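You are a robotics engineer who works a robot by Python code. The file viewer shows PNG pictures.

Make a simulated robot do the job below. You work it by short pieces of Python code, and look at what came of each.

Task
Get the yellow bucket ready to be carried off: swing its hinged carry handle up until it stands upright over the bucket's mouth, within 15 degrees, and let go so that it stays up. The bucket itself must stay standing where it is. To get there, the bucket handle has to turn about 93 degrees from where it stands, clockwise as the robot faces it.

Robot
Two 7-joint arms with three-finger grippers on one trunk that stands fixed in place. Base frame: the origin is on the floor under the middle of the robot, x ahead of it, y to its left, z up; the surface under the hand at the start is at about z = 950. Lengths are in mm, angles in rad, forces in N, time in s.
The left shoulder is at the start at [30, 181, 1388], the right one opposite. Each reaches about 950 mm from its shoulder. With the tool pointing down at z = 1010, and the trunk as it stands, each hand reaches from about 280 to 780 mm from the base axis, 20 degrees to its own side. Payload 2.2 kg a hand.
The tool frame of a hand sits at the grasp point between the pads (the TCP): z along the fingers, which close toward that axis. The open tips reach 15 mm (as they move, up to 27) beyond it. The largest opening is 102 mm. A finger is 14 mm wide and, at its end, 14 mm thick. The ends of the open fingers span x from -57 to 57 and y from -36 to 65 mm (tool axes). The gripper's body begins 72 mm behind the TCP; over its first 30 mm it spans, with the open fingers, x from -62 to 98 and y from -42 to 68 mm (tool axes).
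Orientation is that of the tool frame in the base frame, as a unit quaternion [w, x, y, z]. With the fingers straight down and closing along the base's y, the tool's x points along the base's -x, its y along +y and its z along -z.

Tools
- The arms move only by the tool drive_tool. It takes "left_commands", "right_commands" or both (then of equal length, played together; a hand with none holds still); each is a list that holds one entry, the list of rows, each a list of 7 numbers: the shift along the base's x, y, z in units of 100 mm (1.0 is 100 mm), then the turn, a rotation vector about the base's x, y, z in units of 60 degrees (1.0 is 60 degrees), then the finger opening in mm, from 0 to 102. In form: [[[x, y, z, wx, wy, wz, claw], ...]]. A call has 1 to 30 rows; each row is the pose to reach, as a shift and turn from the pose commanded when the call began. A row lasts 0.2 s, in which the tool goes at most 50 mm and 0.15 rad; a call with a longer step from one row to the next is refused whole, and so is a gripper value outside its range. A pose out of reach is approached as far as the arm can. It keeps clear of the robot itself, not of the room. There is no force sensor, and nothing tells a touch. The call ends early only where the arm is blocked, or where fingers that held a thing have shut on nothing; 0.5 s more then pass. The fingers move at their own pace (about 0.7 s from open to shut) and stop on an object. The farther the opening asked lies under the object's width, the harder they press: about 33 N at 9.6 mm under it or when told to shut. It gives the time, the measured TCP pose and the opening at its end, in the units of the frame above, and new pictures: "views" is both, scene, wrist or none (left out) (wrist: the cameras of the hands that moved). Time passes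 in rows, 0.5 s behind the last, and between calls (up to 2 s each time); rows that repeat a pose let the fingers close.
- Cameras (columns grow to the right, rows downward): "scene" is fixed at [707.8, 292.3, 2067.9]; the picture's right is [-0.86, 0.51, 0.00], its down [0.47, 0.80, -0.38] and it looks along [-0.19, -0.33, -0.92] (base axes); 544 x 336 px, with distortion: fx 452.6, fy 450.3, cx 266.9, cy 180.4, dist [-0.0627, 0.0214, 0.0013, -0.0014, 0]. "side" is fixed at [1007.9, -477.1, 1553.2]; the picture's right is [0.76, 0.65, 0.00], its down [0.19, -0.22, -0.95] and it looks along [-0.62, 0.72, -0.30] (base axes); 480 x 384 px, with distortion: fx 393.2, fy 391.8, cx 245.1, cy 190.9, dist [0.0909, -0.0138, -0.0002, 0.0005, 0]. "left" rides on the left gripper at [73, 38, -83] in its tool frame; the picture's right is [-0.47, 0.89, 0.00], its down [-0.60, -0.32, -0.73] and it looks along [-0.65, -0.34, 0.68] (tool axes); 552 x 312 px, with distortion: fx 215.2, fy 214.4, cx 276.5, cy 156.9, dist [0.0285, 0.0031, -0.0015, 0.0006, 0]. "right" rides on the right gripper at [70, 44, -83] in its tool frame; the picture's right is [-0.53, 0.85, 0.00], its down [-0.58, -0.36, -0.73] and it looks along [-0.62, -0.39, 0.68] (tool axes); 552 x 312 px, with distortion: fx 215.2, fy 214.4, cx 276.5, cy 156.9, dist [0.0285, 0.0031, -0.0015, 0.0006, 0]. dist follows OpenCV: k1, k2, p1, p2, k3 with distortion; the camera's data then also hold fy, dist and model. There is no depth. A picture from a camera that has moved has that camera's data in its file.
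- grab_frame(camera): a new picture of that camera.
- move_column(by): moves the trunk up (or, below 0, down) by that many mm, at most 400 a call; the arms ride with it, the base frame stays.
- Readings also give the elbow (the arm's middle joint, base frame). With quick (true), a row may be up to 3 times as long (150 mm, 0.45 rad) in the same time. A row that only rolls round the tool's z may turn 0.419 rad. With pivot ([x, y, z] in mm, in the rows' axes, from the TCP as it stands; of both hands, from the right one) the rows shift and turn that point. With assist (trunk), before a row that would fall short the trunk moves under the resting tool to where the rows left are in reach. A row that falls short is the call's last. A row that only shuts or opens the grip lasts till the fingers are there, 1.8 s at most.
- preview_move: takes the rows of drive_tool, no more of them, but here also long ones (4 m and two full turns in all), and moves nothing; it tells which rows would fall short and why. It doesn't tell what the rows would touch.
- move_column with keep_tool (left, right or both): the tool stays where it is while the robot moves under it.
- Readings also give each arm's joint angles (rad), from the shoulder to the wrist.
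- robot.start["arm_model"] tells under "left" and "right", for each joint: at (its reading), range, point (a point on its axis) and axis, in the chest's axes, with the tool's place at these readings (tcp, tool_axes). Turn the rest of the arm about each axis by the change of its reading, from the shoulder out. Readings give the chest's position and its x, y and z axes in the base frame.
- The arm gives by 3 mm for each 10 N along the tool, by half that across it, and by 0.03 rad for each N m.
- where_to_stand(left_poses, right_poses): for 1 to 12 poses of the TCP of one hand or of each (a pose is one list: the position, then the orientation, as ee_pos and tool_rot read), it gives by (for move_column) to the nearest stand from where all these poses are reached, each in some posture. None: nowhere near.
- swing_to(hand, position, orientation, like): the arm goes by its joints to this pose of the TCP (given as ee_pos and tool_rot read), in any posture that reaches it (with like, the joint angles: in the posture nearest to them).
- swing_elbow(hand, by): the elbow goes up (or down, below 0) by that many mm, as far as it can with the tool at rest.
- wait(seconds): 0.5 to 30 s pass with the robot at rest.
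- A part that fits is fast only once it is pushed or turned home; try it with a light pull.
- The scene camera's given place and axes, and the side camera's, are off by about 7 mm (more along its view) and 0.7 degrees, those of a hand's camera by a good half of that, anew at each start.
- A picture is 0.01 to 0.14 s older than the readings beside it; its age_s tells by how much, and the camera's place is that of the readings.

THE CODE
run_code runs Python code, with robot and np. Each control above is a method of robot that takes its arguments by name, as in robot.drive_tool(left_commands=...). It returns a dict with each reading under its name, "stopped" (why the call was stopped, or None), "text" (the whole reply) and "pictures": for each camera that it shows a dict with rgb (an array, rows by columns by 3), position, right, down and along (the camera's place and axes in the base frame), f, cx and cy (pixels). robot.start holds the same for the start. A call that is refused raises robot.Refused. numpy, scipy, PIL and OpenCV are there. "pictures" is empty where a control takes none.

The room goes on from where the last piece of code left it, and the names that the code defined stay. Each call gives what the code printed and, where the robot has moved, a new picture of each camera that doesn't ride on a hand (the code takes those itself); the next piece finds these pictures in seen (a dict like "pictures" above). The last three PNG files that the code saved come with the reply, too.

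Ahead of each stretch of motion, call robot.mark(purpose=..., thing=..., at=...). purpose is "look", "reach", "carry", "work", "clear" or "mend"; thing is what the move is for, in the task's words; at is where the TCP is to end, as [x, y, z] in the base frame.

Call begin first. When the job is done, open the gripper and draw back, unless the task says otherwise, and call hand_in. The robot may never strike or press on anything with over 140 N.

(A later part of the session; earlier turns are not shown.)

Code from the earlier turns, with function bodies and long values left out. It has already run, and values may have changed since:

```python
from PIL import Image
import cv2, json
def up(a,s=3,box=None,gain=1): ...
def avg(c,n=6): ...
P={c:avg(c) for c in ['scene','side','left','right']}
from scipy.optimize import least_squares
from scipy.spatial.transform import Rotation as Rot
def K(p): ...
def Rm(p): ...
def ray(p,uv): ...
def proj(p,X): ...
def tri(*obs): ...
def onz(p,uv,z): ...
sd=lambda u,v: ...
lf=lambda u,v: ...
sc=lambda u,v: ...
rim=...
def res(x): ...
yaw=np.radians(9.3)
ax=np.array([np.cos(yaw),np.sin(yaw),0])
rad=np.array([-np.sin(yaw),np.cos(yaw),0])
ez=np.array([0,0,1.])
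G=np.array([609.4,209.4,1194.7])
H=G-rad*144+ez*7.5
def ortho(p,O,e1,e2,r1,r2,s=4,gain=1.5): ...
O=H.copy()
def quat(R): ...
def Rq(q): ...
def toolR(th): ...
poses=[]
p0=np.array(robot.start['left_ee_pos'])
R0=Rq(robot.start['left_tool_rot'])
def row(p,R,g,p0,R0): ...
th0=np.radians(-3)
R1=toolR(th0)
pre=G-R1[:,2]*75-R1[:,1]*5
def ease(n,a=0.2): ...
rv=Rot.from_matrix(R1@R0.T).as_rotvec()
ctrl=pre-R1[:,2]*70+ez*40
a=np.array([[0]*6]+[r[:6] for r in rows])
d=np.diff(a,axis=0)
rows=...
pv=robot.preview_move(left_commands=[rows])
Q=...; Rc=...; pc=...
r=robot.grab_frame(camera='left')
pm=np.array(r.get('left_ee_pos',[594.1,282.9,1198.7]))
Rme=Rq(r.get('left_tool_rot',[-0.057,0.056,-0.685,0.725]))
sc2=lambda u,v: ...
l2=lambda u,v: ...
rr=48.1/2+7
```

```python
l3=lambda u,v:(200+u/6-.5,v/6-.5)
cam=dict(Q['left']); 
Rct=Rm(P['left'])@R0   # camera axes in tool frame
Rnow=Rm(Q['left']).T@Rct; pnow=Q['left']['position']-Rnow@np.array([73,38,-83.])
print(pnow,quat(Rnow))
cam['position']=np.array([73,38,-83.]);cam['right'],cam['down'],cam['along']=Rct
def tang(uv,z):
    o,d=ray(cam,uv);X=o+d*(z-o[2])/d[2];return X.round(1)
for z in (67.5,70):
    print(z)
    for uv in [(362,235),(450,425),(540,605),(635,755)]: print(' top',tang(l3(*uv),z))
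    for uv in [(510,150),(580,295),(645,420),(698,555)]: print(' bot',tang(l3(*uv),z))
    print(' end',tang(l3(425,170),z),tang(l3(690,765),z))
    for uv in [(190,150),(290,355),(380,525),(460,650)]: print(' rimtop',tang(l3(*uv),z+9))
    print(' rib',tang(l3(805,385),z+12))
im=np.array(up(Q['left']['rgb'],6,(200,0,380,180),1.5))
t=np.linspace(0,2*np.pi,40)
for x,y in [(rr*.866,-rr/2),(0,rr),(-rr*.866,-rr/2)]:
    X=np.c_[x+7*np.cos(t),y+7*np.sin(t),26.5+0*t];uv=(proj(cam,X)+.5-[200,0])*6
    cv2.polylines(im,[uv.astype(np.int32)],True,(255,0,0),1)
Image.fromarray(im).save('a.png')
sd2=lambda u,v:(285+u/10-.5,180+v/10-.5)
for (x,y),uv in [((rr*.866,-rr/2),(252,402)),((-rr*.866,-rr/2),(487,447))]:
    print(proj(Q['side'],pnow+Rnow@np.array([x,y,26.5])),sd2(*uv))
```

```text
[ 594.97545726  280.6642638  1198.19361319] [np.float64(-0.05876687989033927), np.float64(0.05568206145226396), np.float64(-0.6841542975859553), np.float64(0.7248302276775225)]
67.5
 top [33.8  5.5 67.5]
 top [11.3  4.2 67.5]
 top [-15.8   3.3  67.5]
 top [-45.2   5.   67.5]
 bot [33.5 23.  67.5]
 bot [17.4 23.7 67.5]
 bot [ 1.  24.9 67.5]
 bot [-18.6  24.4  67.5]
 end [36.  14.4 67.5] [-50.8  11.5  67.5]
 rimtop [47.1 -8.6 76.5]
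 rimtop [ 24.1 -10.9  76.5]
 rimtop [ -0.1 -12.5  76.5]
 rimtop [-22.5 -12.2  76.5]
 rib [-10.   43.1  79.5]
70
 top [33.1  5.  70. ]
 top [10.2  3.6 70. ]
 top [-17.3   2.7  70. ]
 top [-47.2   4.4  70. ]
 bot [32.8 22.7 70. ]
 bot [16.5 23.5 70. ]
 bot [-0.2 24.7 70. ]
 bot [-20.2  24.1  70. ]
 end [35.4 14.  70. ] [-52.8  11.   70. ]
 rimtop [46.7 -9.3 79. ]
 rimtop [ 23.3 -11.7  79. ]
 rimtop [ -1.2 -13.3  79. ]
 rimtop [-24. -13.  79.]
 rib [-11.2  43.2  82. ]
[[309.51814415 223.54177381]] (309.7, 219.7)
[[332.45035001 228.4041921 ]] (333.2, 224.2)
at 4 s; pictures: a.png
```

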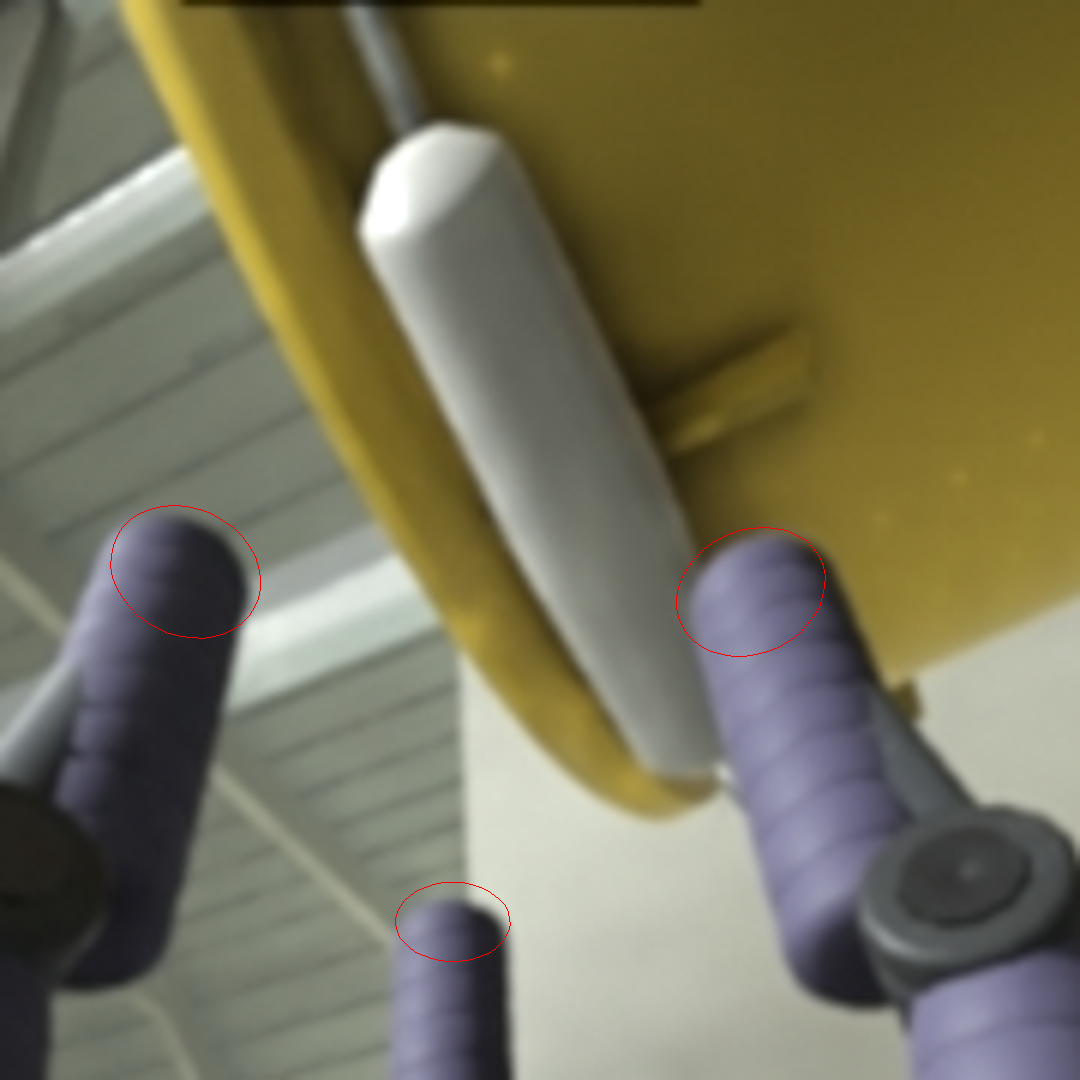

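```python
def corr(p,Xs,uvs):
    def mk(x):
        q=dict(p);q['position']=p['position']+x[:3];M=Rm(p)@Rot.from_rotvec(x[3:]).as_matrix().T;q['right'],q['down'],q['along']=M;return q
    f=lambda x:np.r_[((proj(mk(x),np.array(Xs))-np.array(uvs))/.5).ravel(),x[:3]/5,x[3:]/.008]
    s=least_squares(f,np.zeros(6),x_scale=[1,1,1,.001,.001,.001]);print(s.x.round(4),f(s.x).round(1));return mk(s.x)
tip=lambda x,y:pnow+Rnow@np.array([x,y,25.5])
pr=np.array([563.0,-39.3,1479.0]);Rr=Rq([0,0,1,0]);r2=99.5/2+7
tr=lambda x,y:pr+Rr@np.array([x,y,15])
sd3=lambda u,v:(160+u/6-.5,v/6-.5)
SC=corr(Q['scene'],[tip(rr*.866,-rr/2),tip(0,rr),tip(-rr*.866,-rr/2)],[sc2(712,448),sc2(610,528),sc2(548,587)])
SD=corr(Q['side'],[tip(rr*.866,-rr/2),tip(-rr*.866,-rr/2),tr(r2*.866,-r2/2),tr(-r2*.866,-r2/2),tr(0,r2)],[sd2(252,402),sd2(487,447),sd3(127,738),sd3(394,780),sd3(480,726)])
G=pnow+Rnow@np.array([-8.5,14,67]);print('G',G,onz(SC,sc2(485,417),G[2]))
print('far hinge',tri((SC,sc(168,840)),(SD,sd(992,472))))
for z in (1190,1196):
    a=onz(SC,sc(168,840),z);b=onz(SC,sc(972,212),z);print(a,b,(a+b)/2,np.degrees(np.arctan2(*(a-b)[1::-1])),(G-(a+b)/2)@rad)
PP={'scene':SC,'side':SD,'left':P['left']}
def res(x): return np.array([np.hypot(*(onz(PP[c],uv,x[2])[:2]-x[:2]))-x[3] for c in rim for uv in rim[c]])
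s=least_squares(res,[600,100,1250,130]);print(s.x,res(s.x).round(1),(G-s.x[:3])@rad)
Image.fromarray(ortho(SC,np.array([s.x[0],s.x[1],1196]),ax,rad,(-170,170),(-50,50),4,1.8)).save('a.png')
Image.fromarray(ortho(SD,np.array([s.x[0],s.x[1],1196])+ax*139,rad,-ez,(-60,60),(-50,50),8,1.5)).save('b.png')
```

```text
[ 1.8406e+00  2.2113e+00 -2.7020e+00  4.9000e-03 -5.6000e-03  1.7000e-03] [-1.4  0.6 -0.1 -0.   1.4 -0.4  0.4  0.4 -0.5  0.6 -0.7  0.2]
[-4.2420e-01 -4.9696e+00  3.9090e-01 -4.1000e-03 -9.4000e-03 -2.0000e-04] [ 1.  -0.2 -0.4  0.6  0.1  0.4  0.3 -0.4 -1.  -0.3 -0.1 -1.   0.1 -0.5
 -1.2 -0. ]
G [ 614.28746777  215.21943421 1188.07292107] [ 615.17809757  212.46681714 1188.07292107]
far hinge (array([ 777.9,   94.1, 1194.2]), [0.5, 0.5])
[ 778.66738462   93.29942367 1190.        ] [ 491.93655567   48.99502333 1190.        ] [ 635.30197015   71.1472235  1190.        ] 8.783630856594192 145.5745085979778
[ 778.19416519   94.67885044 1196.        ] [ 493.42904574   50.67818299 1196.        ] [ 635.81160547   72.67851672 1196.        ] 8.783630856594192 144.1457021472064
[ 635.63834195   71.0935161  1214.62730809  134.84932233] [-1.8 -1.4 -3.  -1.5  0.6  1.8 -0.6  2.2  2.5  2.   2.5  1.   0.2  1.9
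 -0.8 -0.   0.6  0.5 -0.5 -0.6 -1.4 -1.6  0.1 -0.2  2.9  2.4  1.3 -0.8
 -2.1 -3.4 -4.5 -2.   1.9  1.8] 145.68186902061524
at 4 s; pictures: a.png, b.png
```

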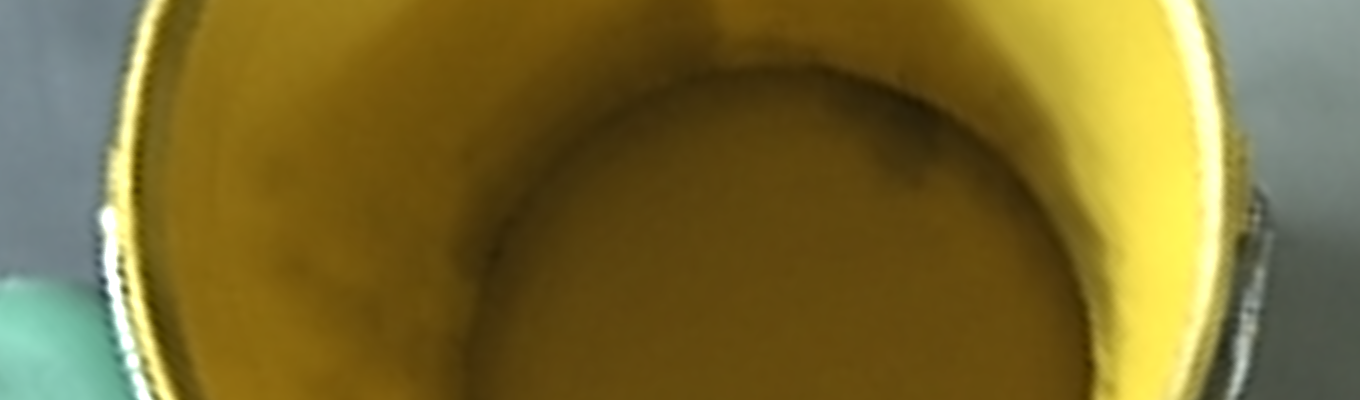

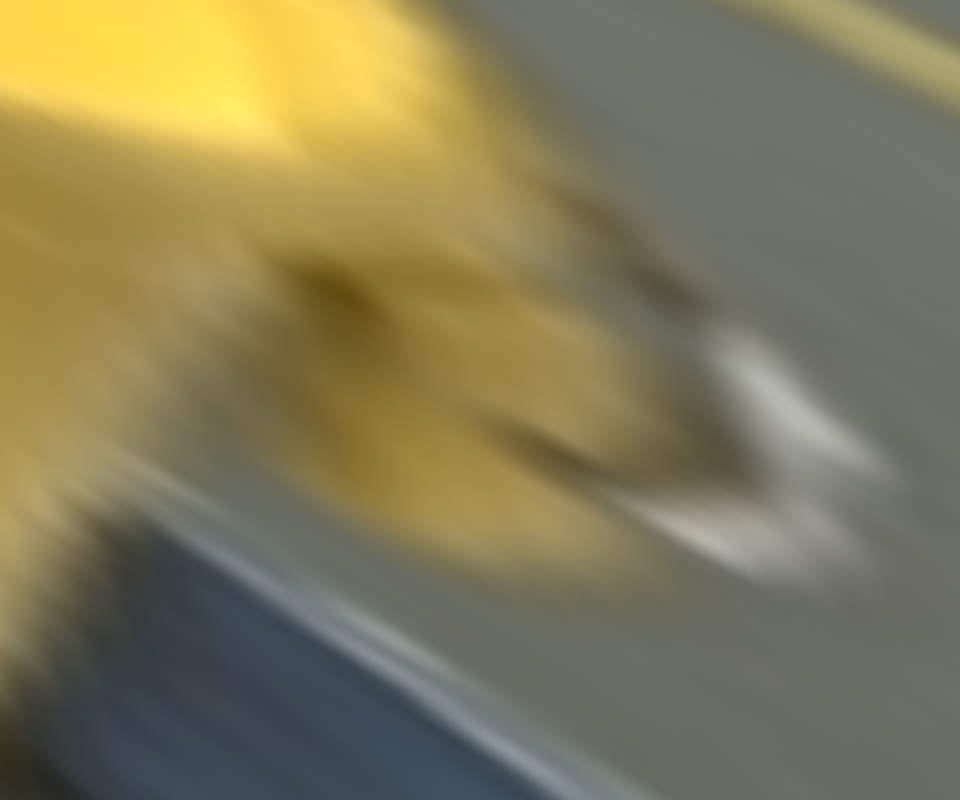

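```python
rows=[]
for s in ease(7,.3):
    k=min(1,s/.6);k=k*(2-k)
    d=Rnow@np.array([-8.5*k,8.3*k,44.5*s]);rows.append(row(pc+d,Rc,50,pc,Rc))
robot.mark(purpose='reach',thing='bucket handle',at=[float(v) for v in pnow+d])
r=robot.drive_tool(left_commands=[rows],views='none');print(r['text']);pc=pc+d
print('expected',pnow+d)
def look():
    global Q,pn,Rn,SCn,SDn
    Q={c:avg(c) for c in ['scene','side','left']}
    Rn=Rm(Q['left']).T@Rct; pn=Q['left']['position']-Rn@np.array([73,38,-83.]);print('pose',pn.round(1),np.round(quat(Rn),4))
    SCn=dict(SC,rgb=Q['scene']['rgb']);SDn=dict(SD,rgb=Q['side']['rgb'])
look()
up(Q['left']['rgb'],6,(190,30,370,210),1.5).save('a.png')
Image.fromarray(ortho(SCn,G,ax,rad,(-80,80),(-40,100),7,1.8)).save('b.png')
```

```text
time_s: 6.1
left_ee_pos: [611.2, 237.9, 1192.5]
left_tool_rot: [-0.057, 0.056, -0.685, 0.725]
left_finger_gap: 47.6
left_joint angles: [0.553, 1.077, 0.182, 1.056, 1.096, 1.642, -0.878]
left_elbow: [331.6, 392.9, 1427.0]
right_ee_pos: [563.0, -39.1, 1478.7]
right_tool_rot: [-0.001, 0.0, 1.0, 0.0]
right_finger_gap: 99.5
right_joint angles: [-0.431, 0.579, -0.016, 1.232, -0.319, 1.499, 0.48]
right_elbow: [243.5, -188.9, 1697.9]
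left joints allow a turn about the tool's z of: [2.094, -3.84]
trunk travel left (down, up): [-472.0, 68.0]
chest position: [4.9, 1.7, 1385.7]
chest axes: [[1.0, 0.0, -0.0037], [0.0, 1.0, -0.0013], [0.0037, 0.0013, 1.0]]
expected [ 610.61016146  237.71478695 1192.46755791]
pose [ 610.   238.  1192.8] [-0.0573  0.0565 -0.6841  0.725 ]
at 6 s; pictures: scene, side, a.png, b.png
```

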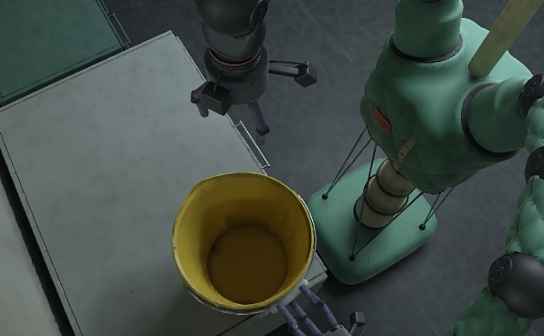

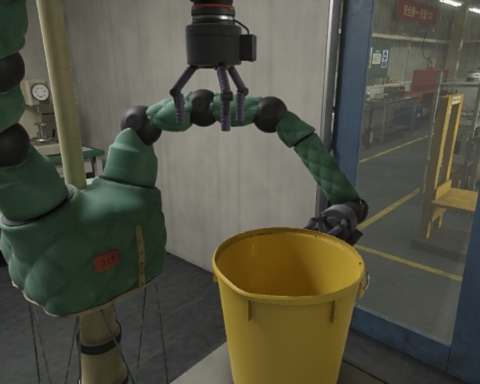

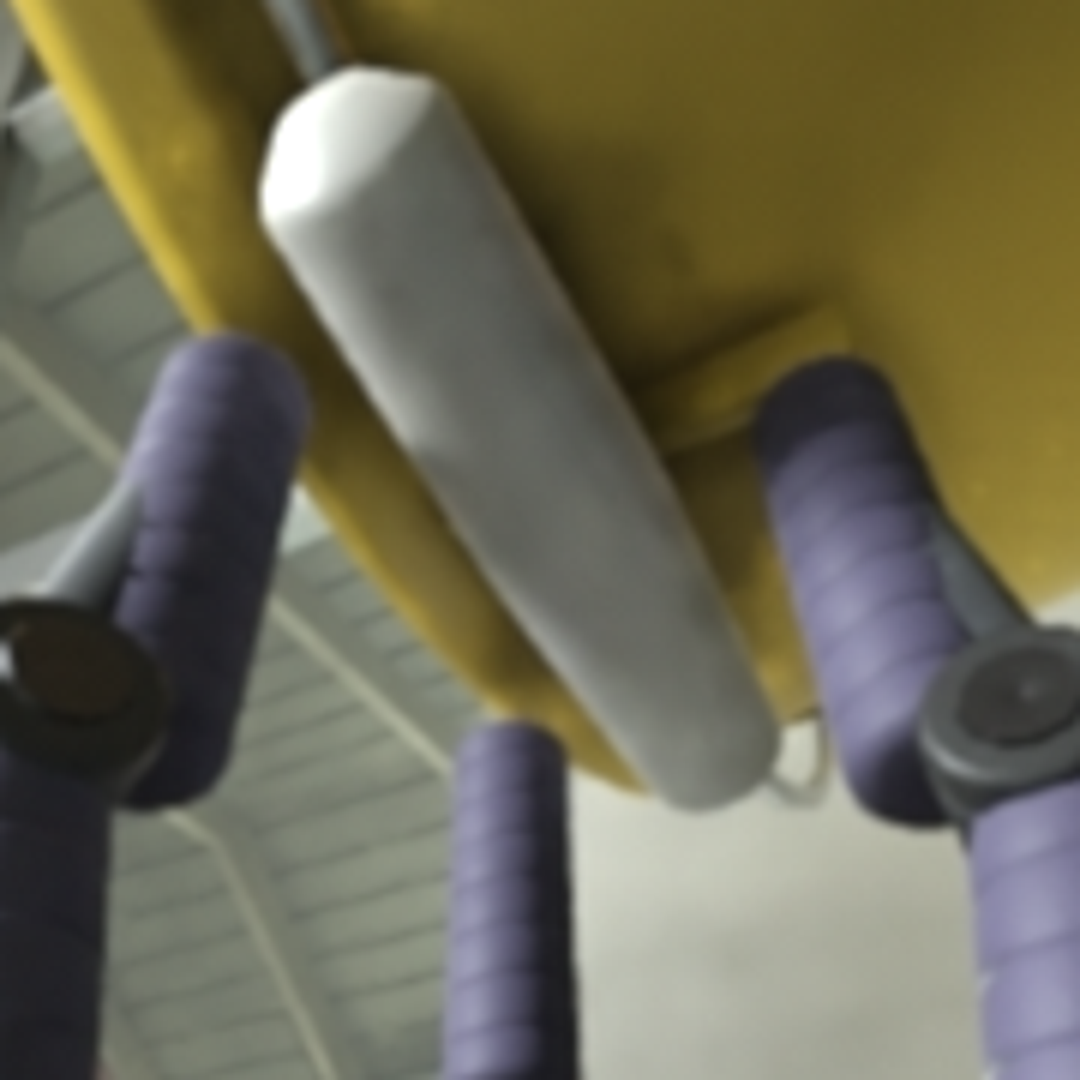

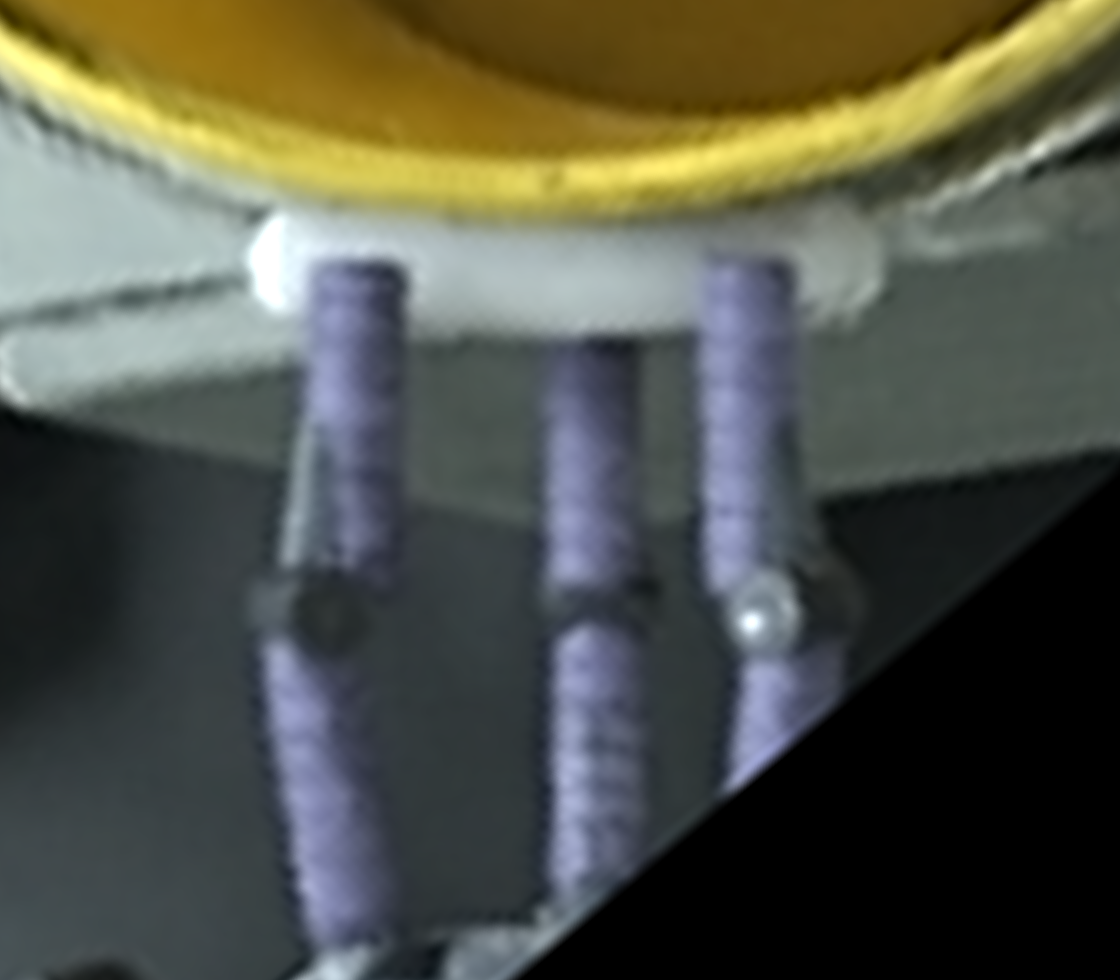

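```python
l4=lambda u,v:(190+u/6-.5,30+v/6-.5)
tp=tang(l4(455,530),24);bt=tang(l4(650,430),24);print(tp,bt)
yc=(tp[1]+bt[1])/2; dy=float(np.clip(yc-5.7,-2,2))
d=Rn@np.array([0,dy,3.0])
rows=[row(pc+d*s,Rc,g,pc,Rc) for s,g in [(.6,46),(1,40),(1,34),(1,28),(1,22),(1,22)]]
robot.mark(purpose='reach',thing='bucket handle',at=[float(v) for v in pn+d])
r=robot.drive_tool(left_commands=[rows],views='none');print(r['text'][:140]);pc=pc+d
look()
up(Q['left']['rgb'],6,(190,30,370,210),1.5).save('a.png')
Image.fromarray(ortho(SCn,G,ax,rad,(-80,80),(-40,100),7,1.8)).save('b.png')
```

```text
[ 5.7 -4.8 24. ] [ 7.2 17.3 24. ]
time_s: 8.2
left_ee_pos: [612.2, 236.0, 1191.0]
left_tool_rot: [-0.057, 0.057, -0.686, 0.723]
left_finger_gap: 27.7
left_joint angles: [0.55
pose [ 610.7  237.6 1192.5] [-0.058   0.0566 -0.6861  0.723 ]
at 8 s; pictures: scene, side, a.png, b.png
```

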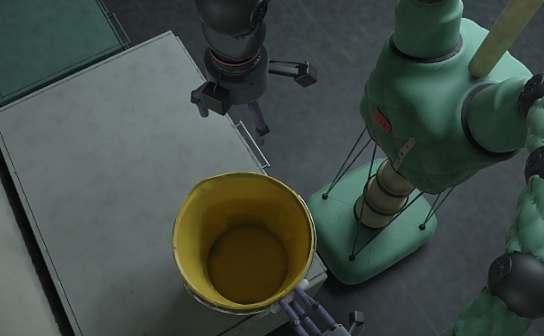

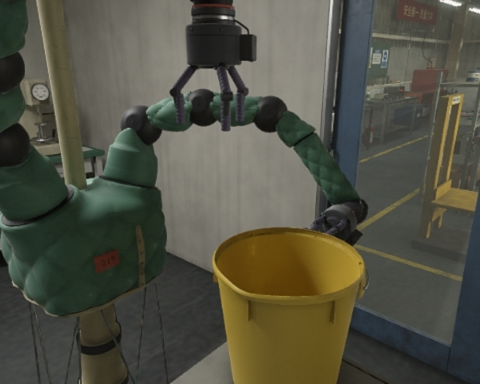

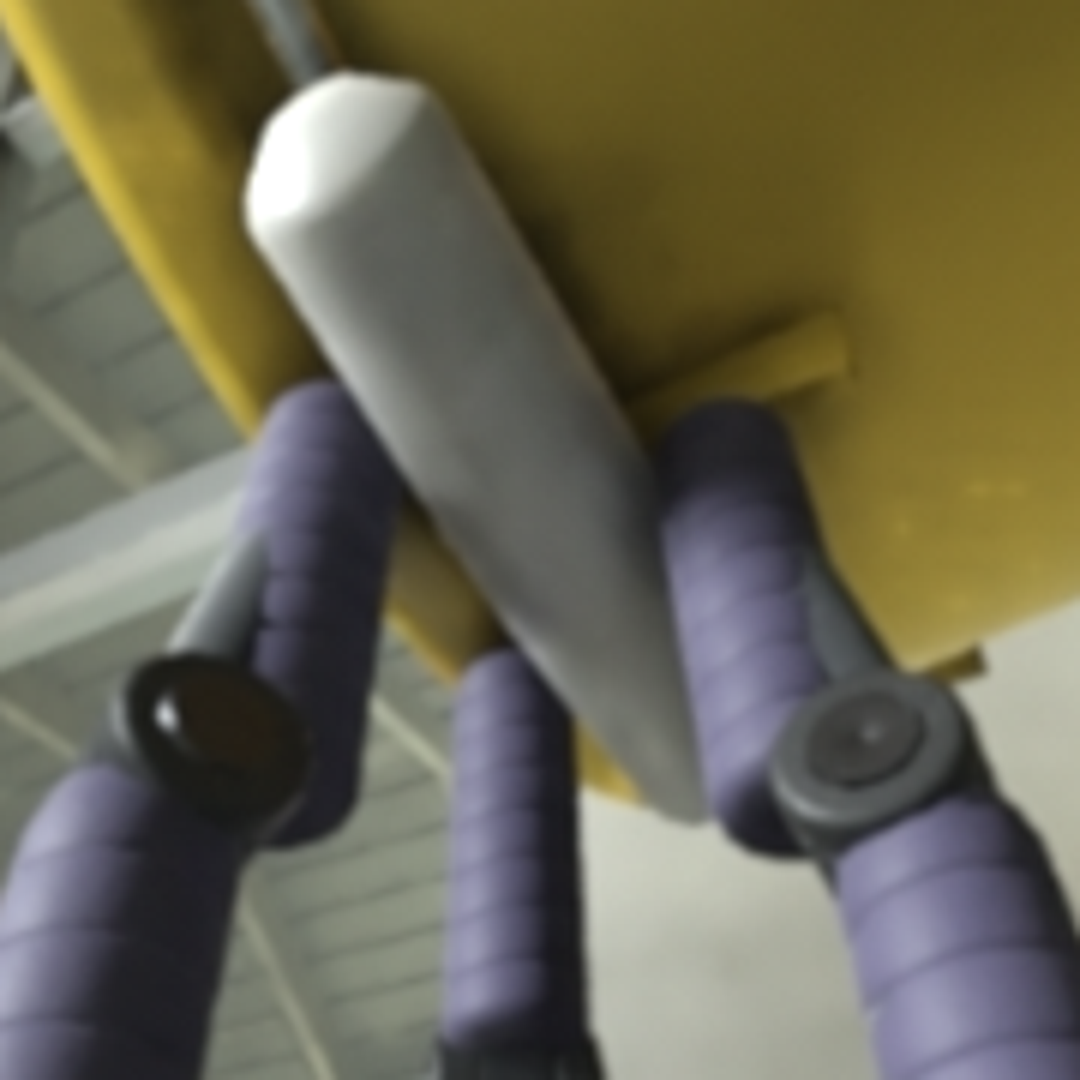

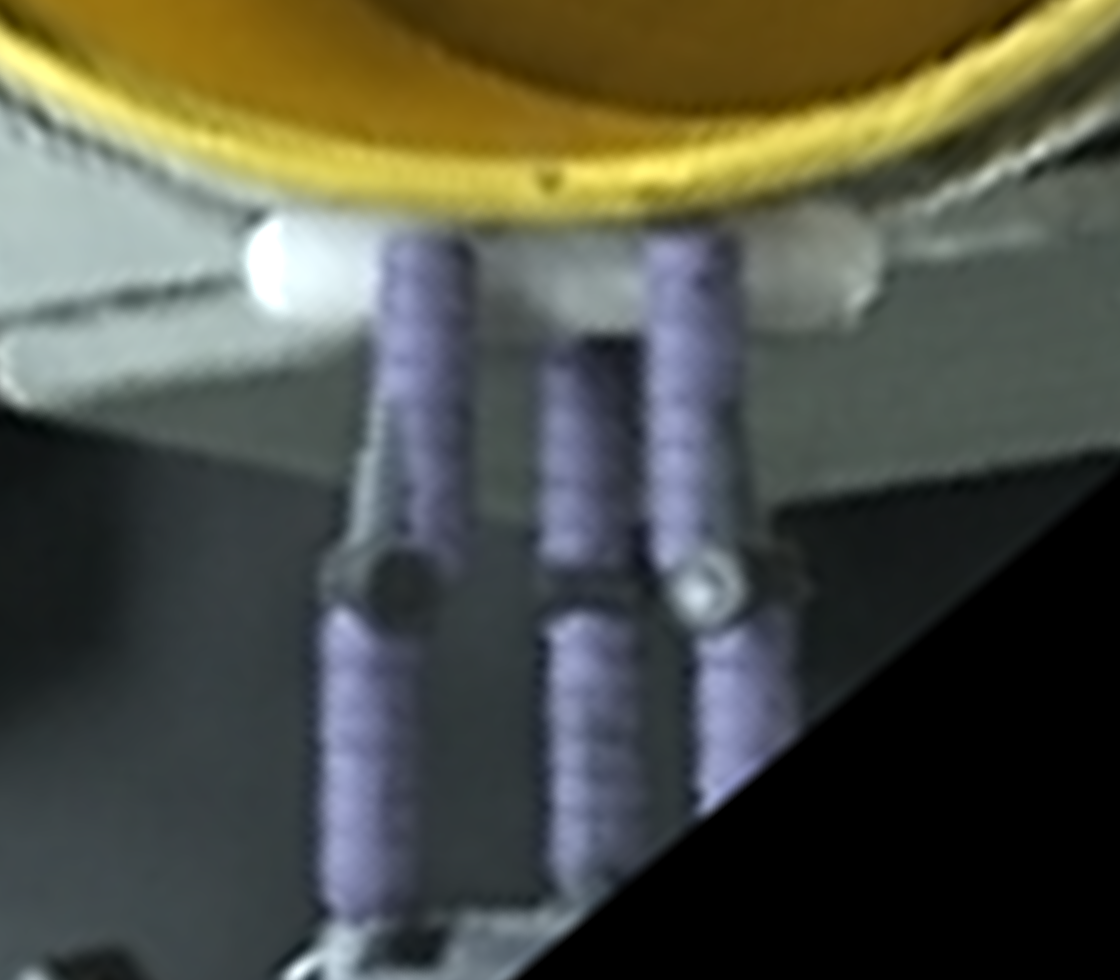

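```python
Hc=pc-rad*165.3+ez*3   # hinge in commanded coordinates
def arc(deg,n,g=22,a=.25):
    rows=[]
    for s in ease(n,a):
        T=Rot.from_rotvec(ax*np.radians(deg)*s).as_matrix();p=Hc+T@(pc-Hc);R=T@Rc;rows.append(row(p,R,g,pc,Rc))
    return rows,p,R
print(robot.preview_move(left_commands=[arc(93,24)[0]])['text'])
rows,p,R=arc(28,9)
robot.mark(purpose='work',thing='bucket handle',at=[float(v) for v in p])
r=robot.drive_tool(left_commands=[rows],views='none');print(r['stopped'],r['text'][:140]);pc,Rc=p,R;print(pc)
look()
up(Q['left']['rgb'],6,(190,30,370,210),1.5).save('a.png')
def blend(c,box,s,g):
    a=up(P[c]['rgb'],s,box,g);b=up(Q[c]['rgb'],s,box,g);return Image.fromarray(np.hstack([np.array(a),np.array(b)]))
blend('scene',(160,160,340,336),4,1.7).save('b.png')
def shift(c,box):
    f=lambda im:(im[box[1]:box[3],box[0]:box[2],0]-im[box[1]:box[3],box[0]:box[2],2]).astype(np.float32)
    a,b=f(P[c]['rgb']),f(Q[c]['rgb']);return cv2.findTransformECC(a,b,np.eye(2,3,dtype=np.float32),cv2.MOTION_TRANSLATION)[1][:,2]
print(shift('scene',(165,165,270,250)),shift('side',(205,270,375,380)))
```

```text
every row is in reach
None time_s: 11.0
left_ee_pos: [614.7, 218.2, 1269.8]
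left_tool_rot: [0.041, -0.069, 0.841, -0.535]
left_finger_gap: 27.7
left_joint angles: [0.4
[ 616.27230225  219.92909868 1267.62050038]
pose [ 613.2  219.3 1271.3] [ 0.0419 -0.0688  0.8404 -0.536 ]
[ 0.03925184 -0.47177628] [-0.5675697   0.17629062]
at 11 s; pictures: scene, side, a.png, b.png
```

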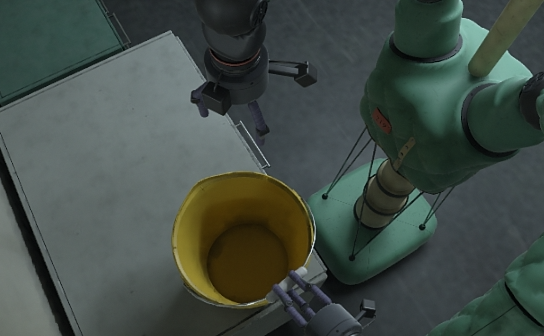

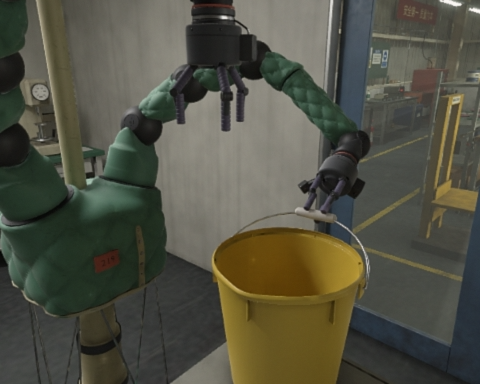

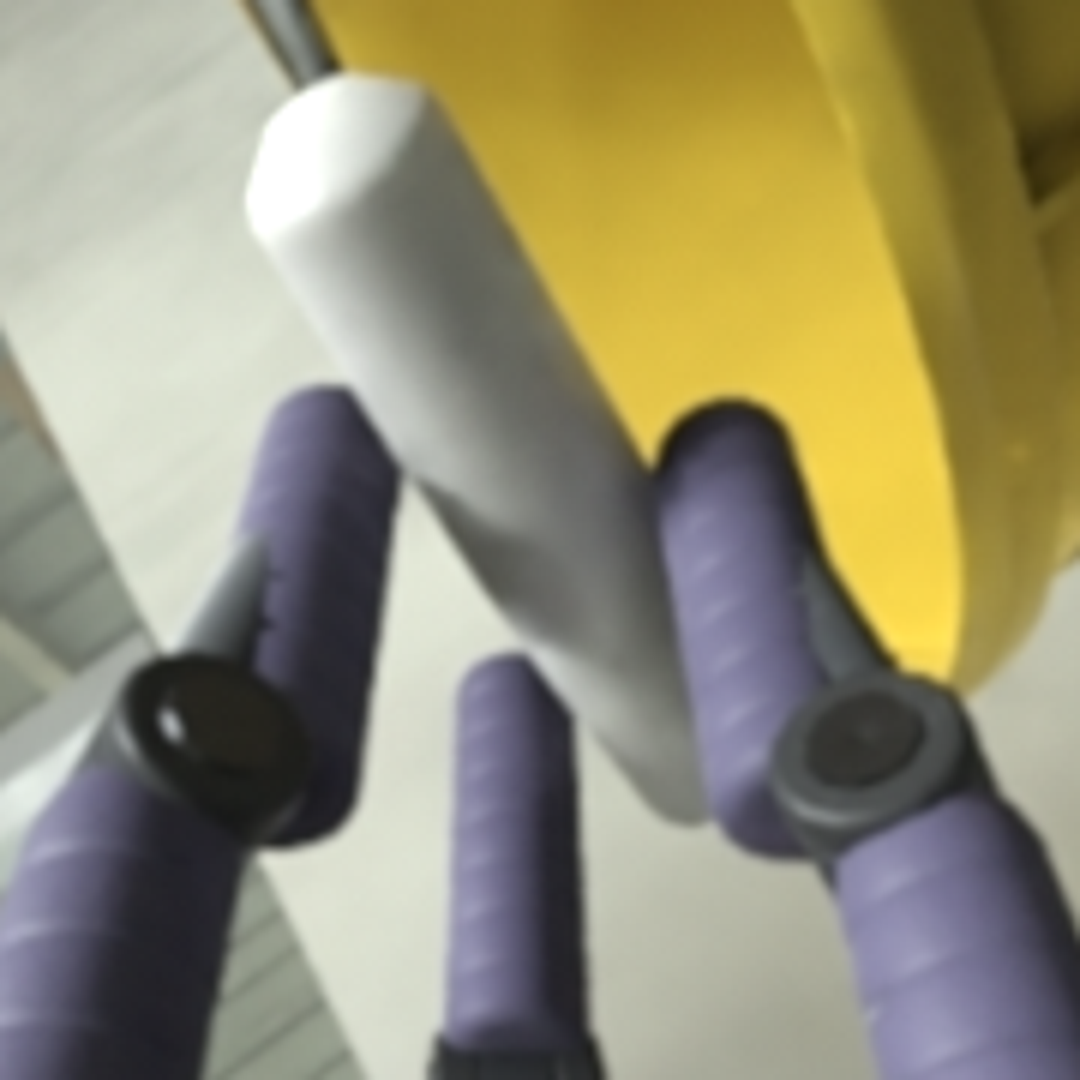

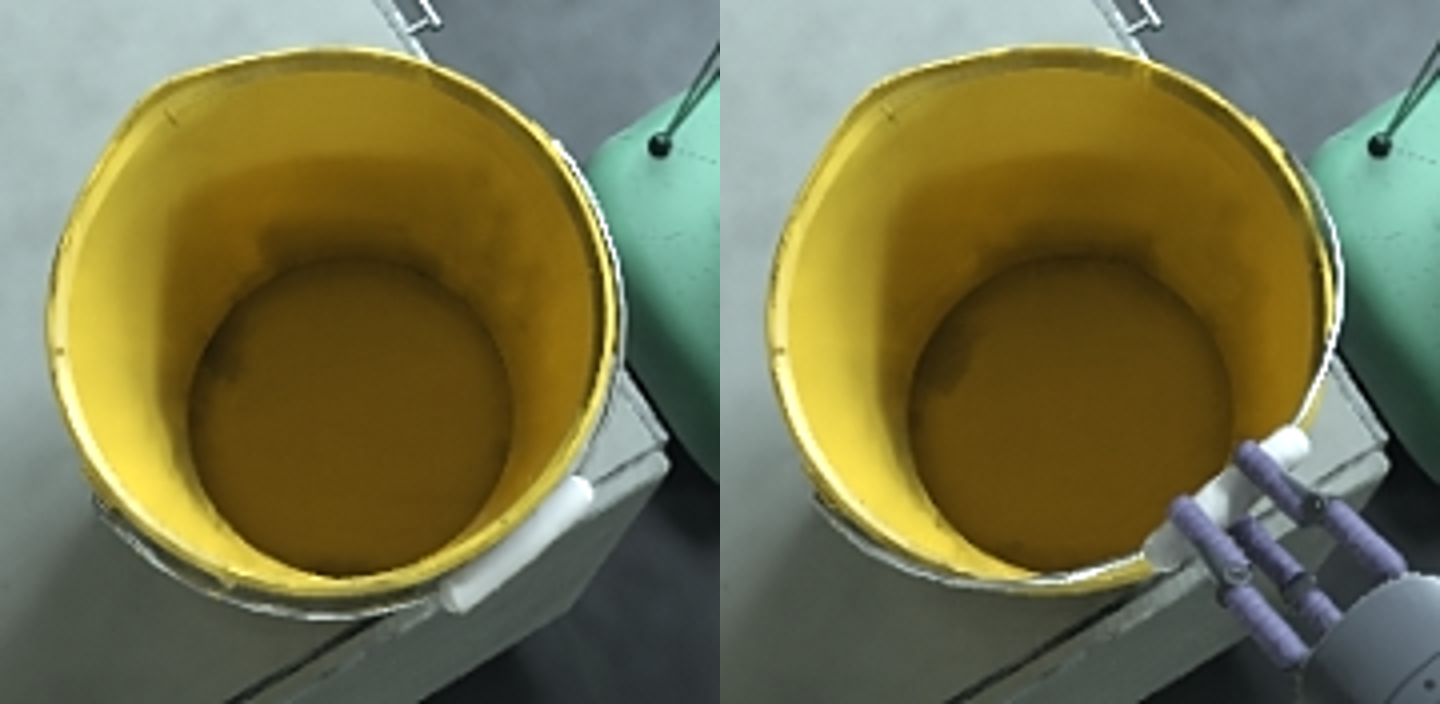

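```python
rows,p,R=arc(64,16,a=.2)
robot.mark(purpose='work',thing='bucket handle',at=[float(v) for v in p])
r=robot.drive_tool(left_commands=[rows],views='none');print(r['stopped'],r['text'][:140]);pc,Rc=p,R;print(pc)
look()
up(Q['left']['rgb'],2,None,1.3).save('a.png')
blend('scene',(160,160,340,336),4,1.7).save('b.png')
blend('side',(160,0,400,384),3,1.3).save('c.png')
print(shift('scene',(165,165,230,250)),shift('side',(205,290,375,380)))
```

```text
None time_s: 14.6
left_ee_pos: [638.7, 67.8, 1363.2]
left_tool_rot: [-0.001, -0.084, 0.996, -0.009]
left_finger_gap: 27.7
left_joint angles: [-0.
[ 640.53394308   71.77208868 1357.96969603]
pose [ 639.1   70.6 1364.7] [ 5.000e-04 -8.340e-02  9.965e-01 -9.100e-03]
[-4.0500727  2.4208975] [-0.34252587  0.73858154]
at 15 s; pictures: scene, side, a.png, b.png, c.png
```

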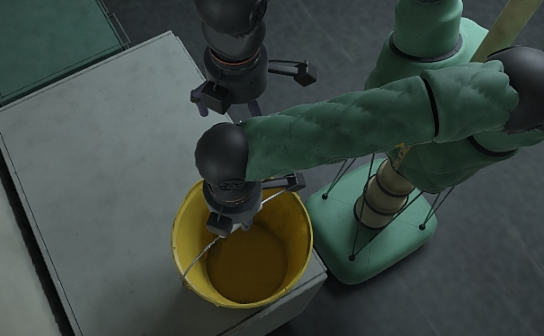

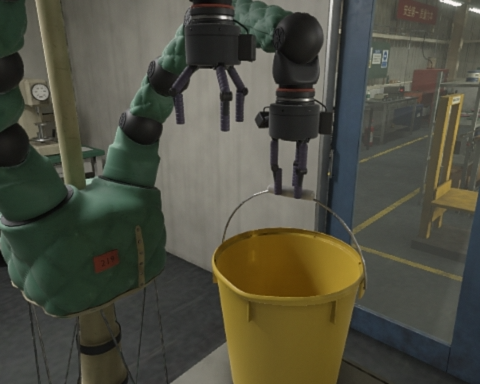

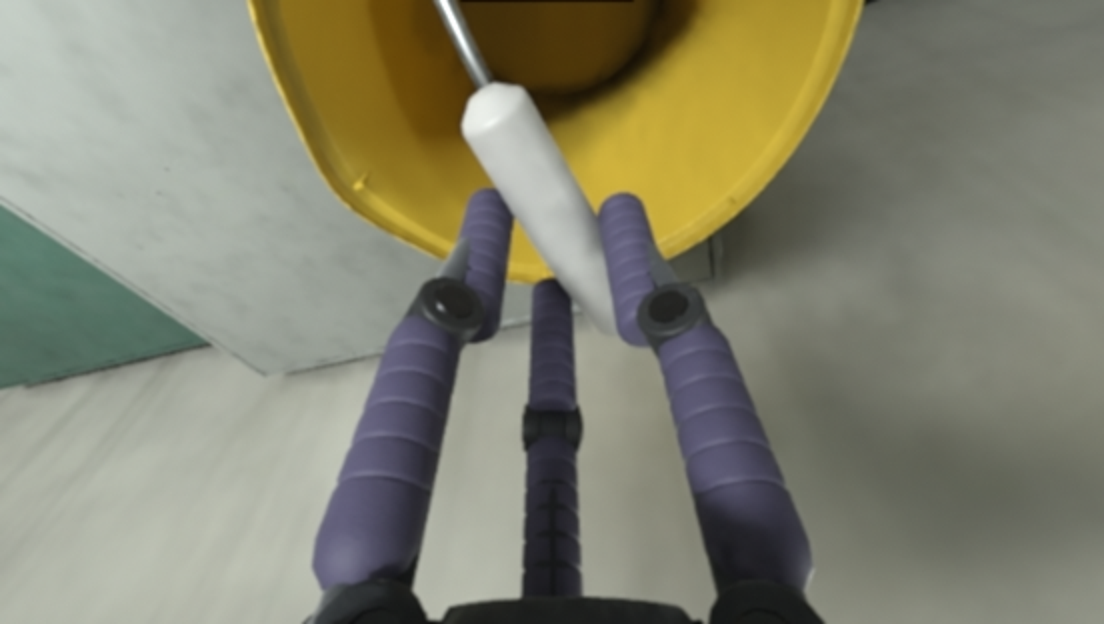

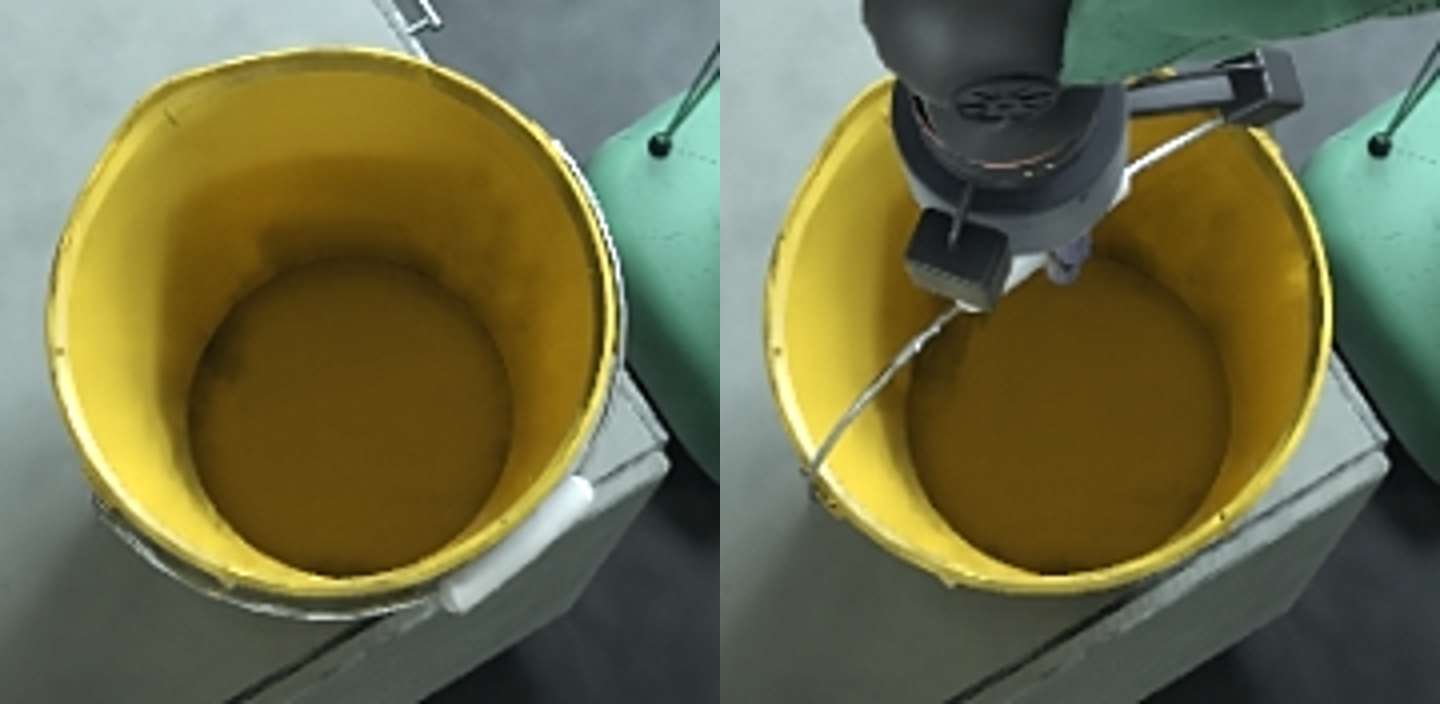

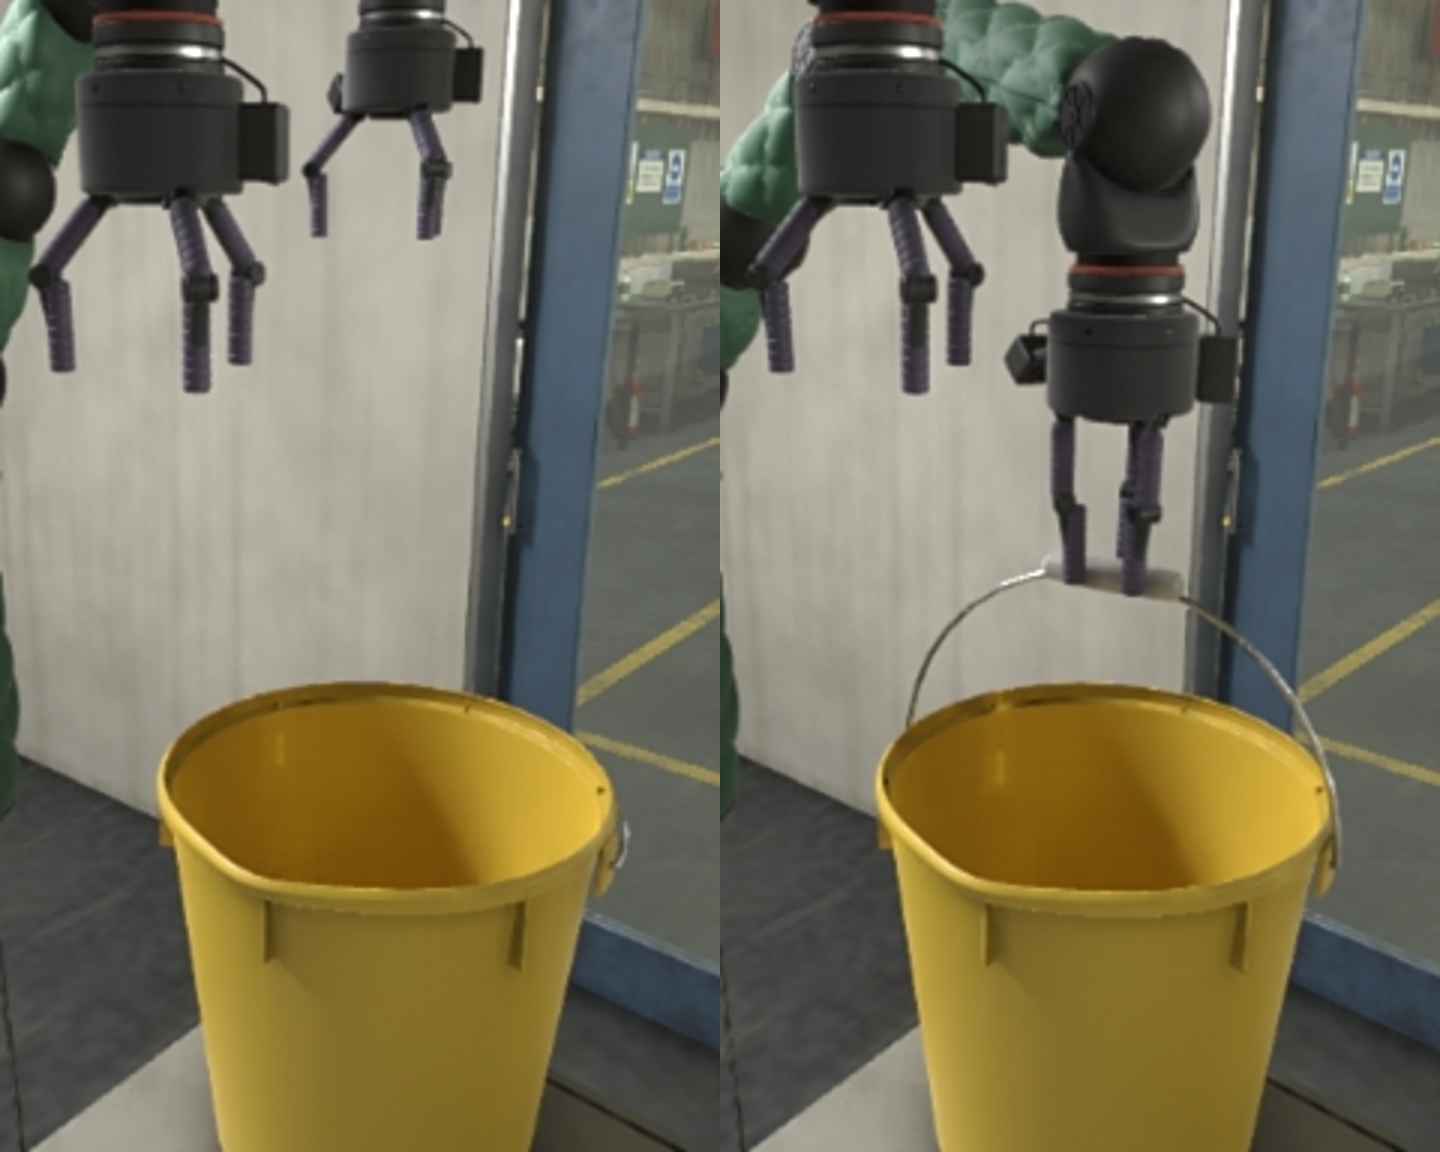

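```python
robot.mark(purpose='clear',thing='bucket handle',at=[float(v) for v in pc])
r=robot.drive_tool(left_commands=[[row(pc,Rc,g,pc,Rc) for g in (36,62)]],views='none');print(r['stopped'],r['text'][:140])
look()
up(Q['left']['rgb'],2,None,1.3).save('a.png')
```

```text
None time_s: 16.5
left_ee_pos: [638.1, 68.7, 1361.3]
left_tool_rot: [-0.001, -0.083, 0.997, -0.007]
left_finger_gap: 59.8
left_joint angles: [-0.
pose [ 637.9   69.8 1362.6] [-2.000e-04 -8.200e-02  9.966e-01 -7.400e-03]
at 17 s; pictures: scene, side, a.png
```

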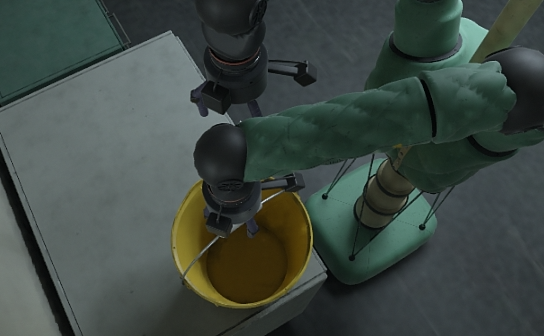

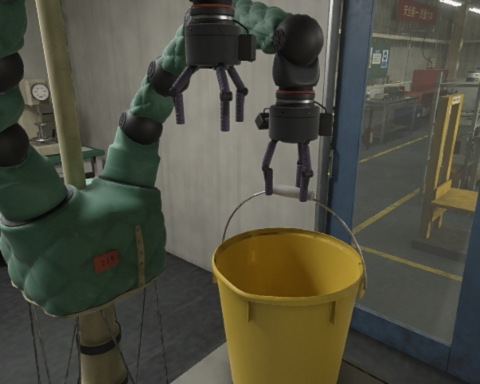

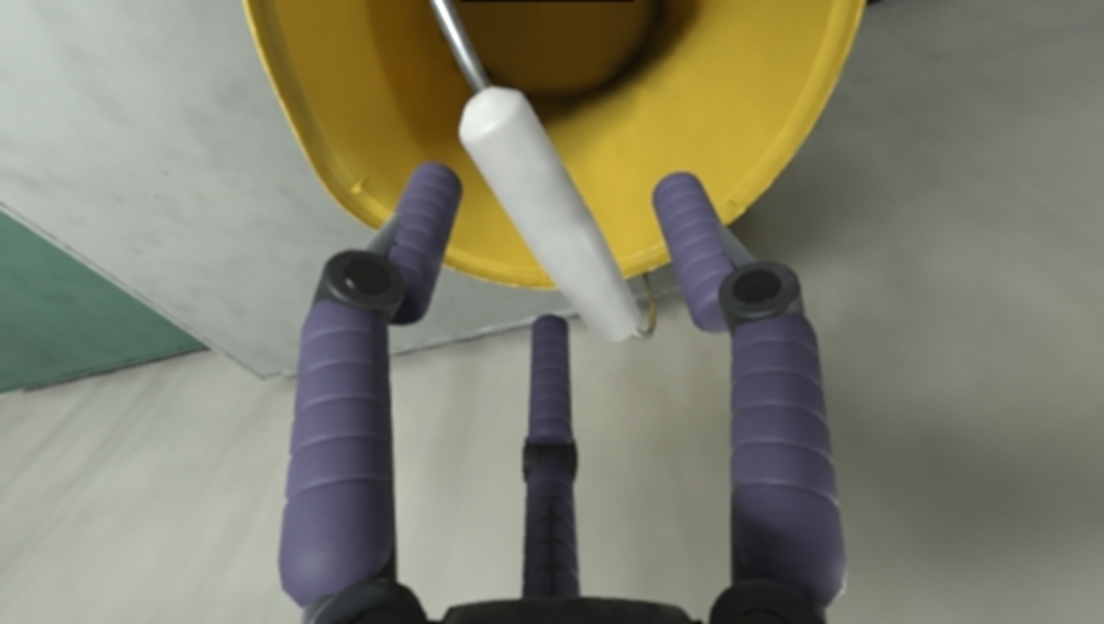

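```python
c1=pc+ez*75;end=pc+np.array([-50,150,100.])
rows=[row((1-s)**2*pc+2*s*(1-s)*c1+s*s*end,Rc,62+38*s,pc,Rc) for s in ease(9,.3)]
pv=robot.preview_move(left_commands=[rows])['text'];print(pv)
if 'every row is in reach' in pv:
    robot.mark(purpose='clear',thing='bucket handle',at=[float(v) for v in end])
    r=robot.drive_tool(left_commands=[rows],views='none');print(r['stopped'],r['text'][:140]);pc=end
look()
up(Q['side']['rgb'],5,(200,160,390,384),1.4).save('a.png')
up(Q['scene']['rgb'],7,(160,165,330,325),1.8).save('b.png')
print(shift('scene',(165,165,230,230)),shift('side',(205,290,375,380)))
```

```text
every row is in reach
None time_s: 19.5
left_ee_pos: [589.3, 219.8, 1461.6]
left_tool_rot: [0.0, -0.083, 0.997, -0.01]
left_finger_gap: 97.0
left_joint angles: [-0.117
pose [ 589.1  220.1 1460.9] [ 0.002  -0.0827  0.9965 -0.0103]
[-0.9359554 -0.8887105] [-0.36282605  0.86533886]
at 19 s; pictures: scene, side, a.png, b.png
```

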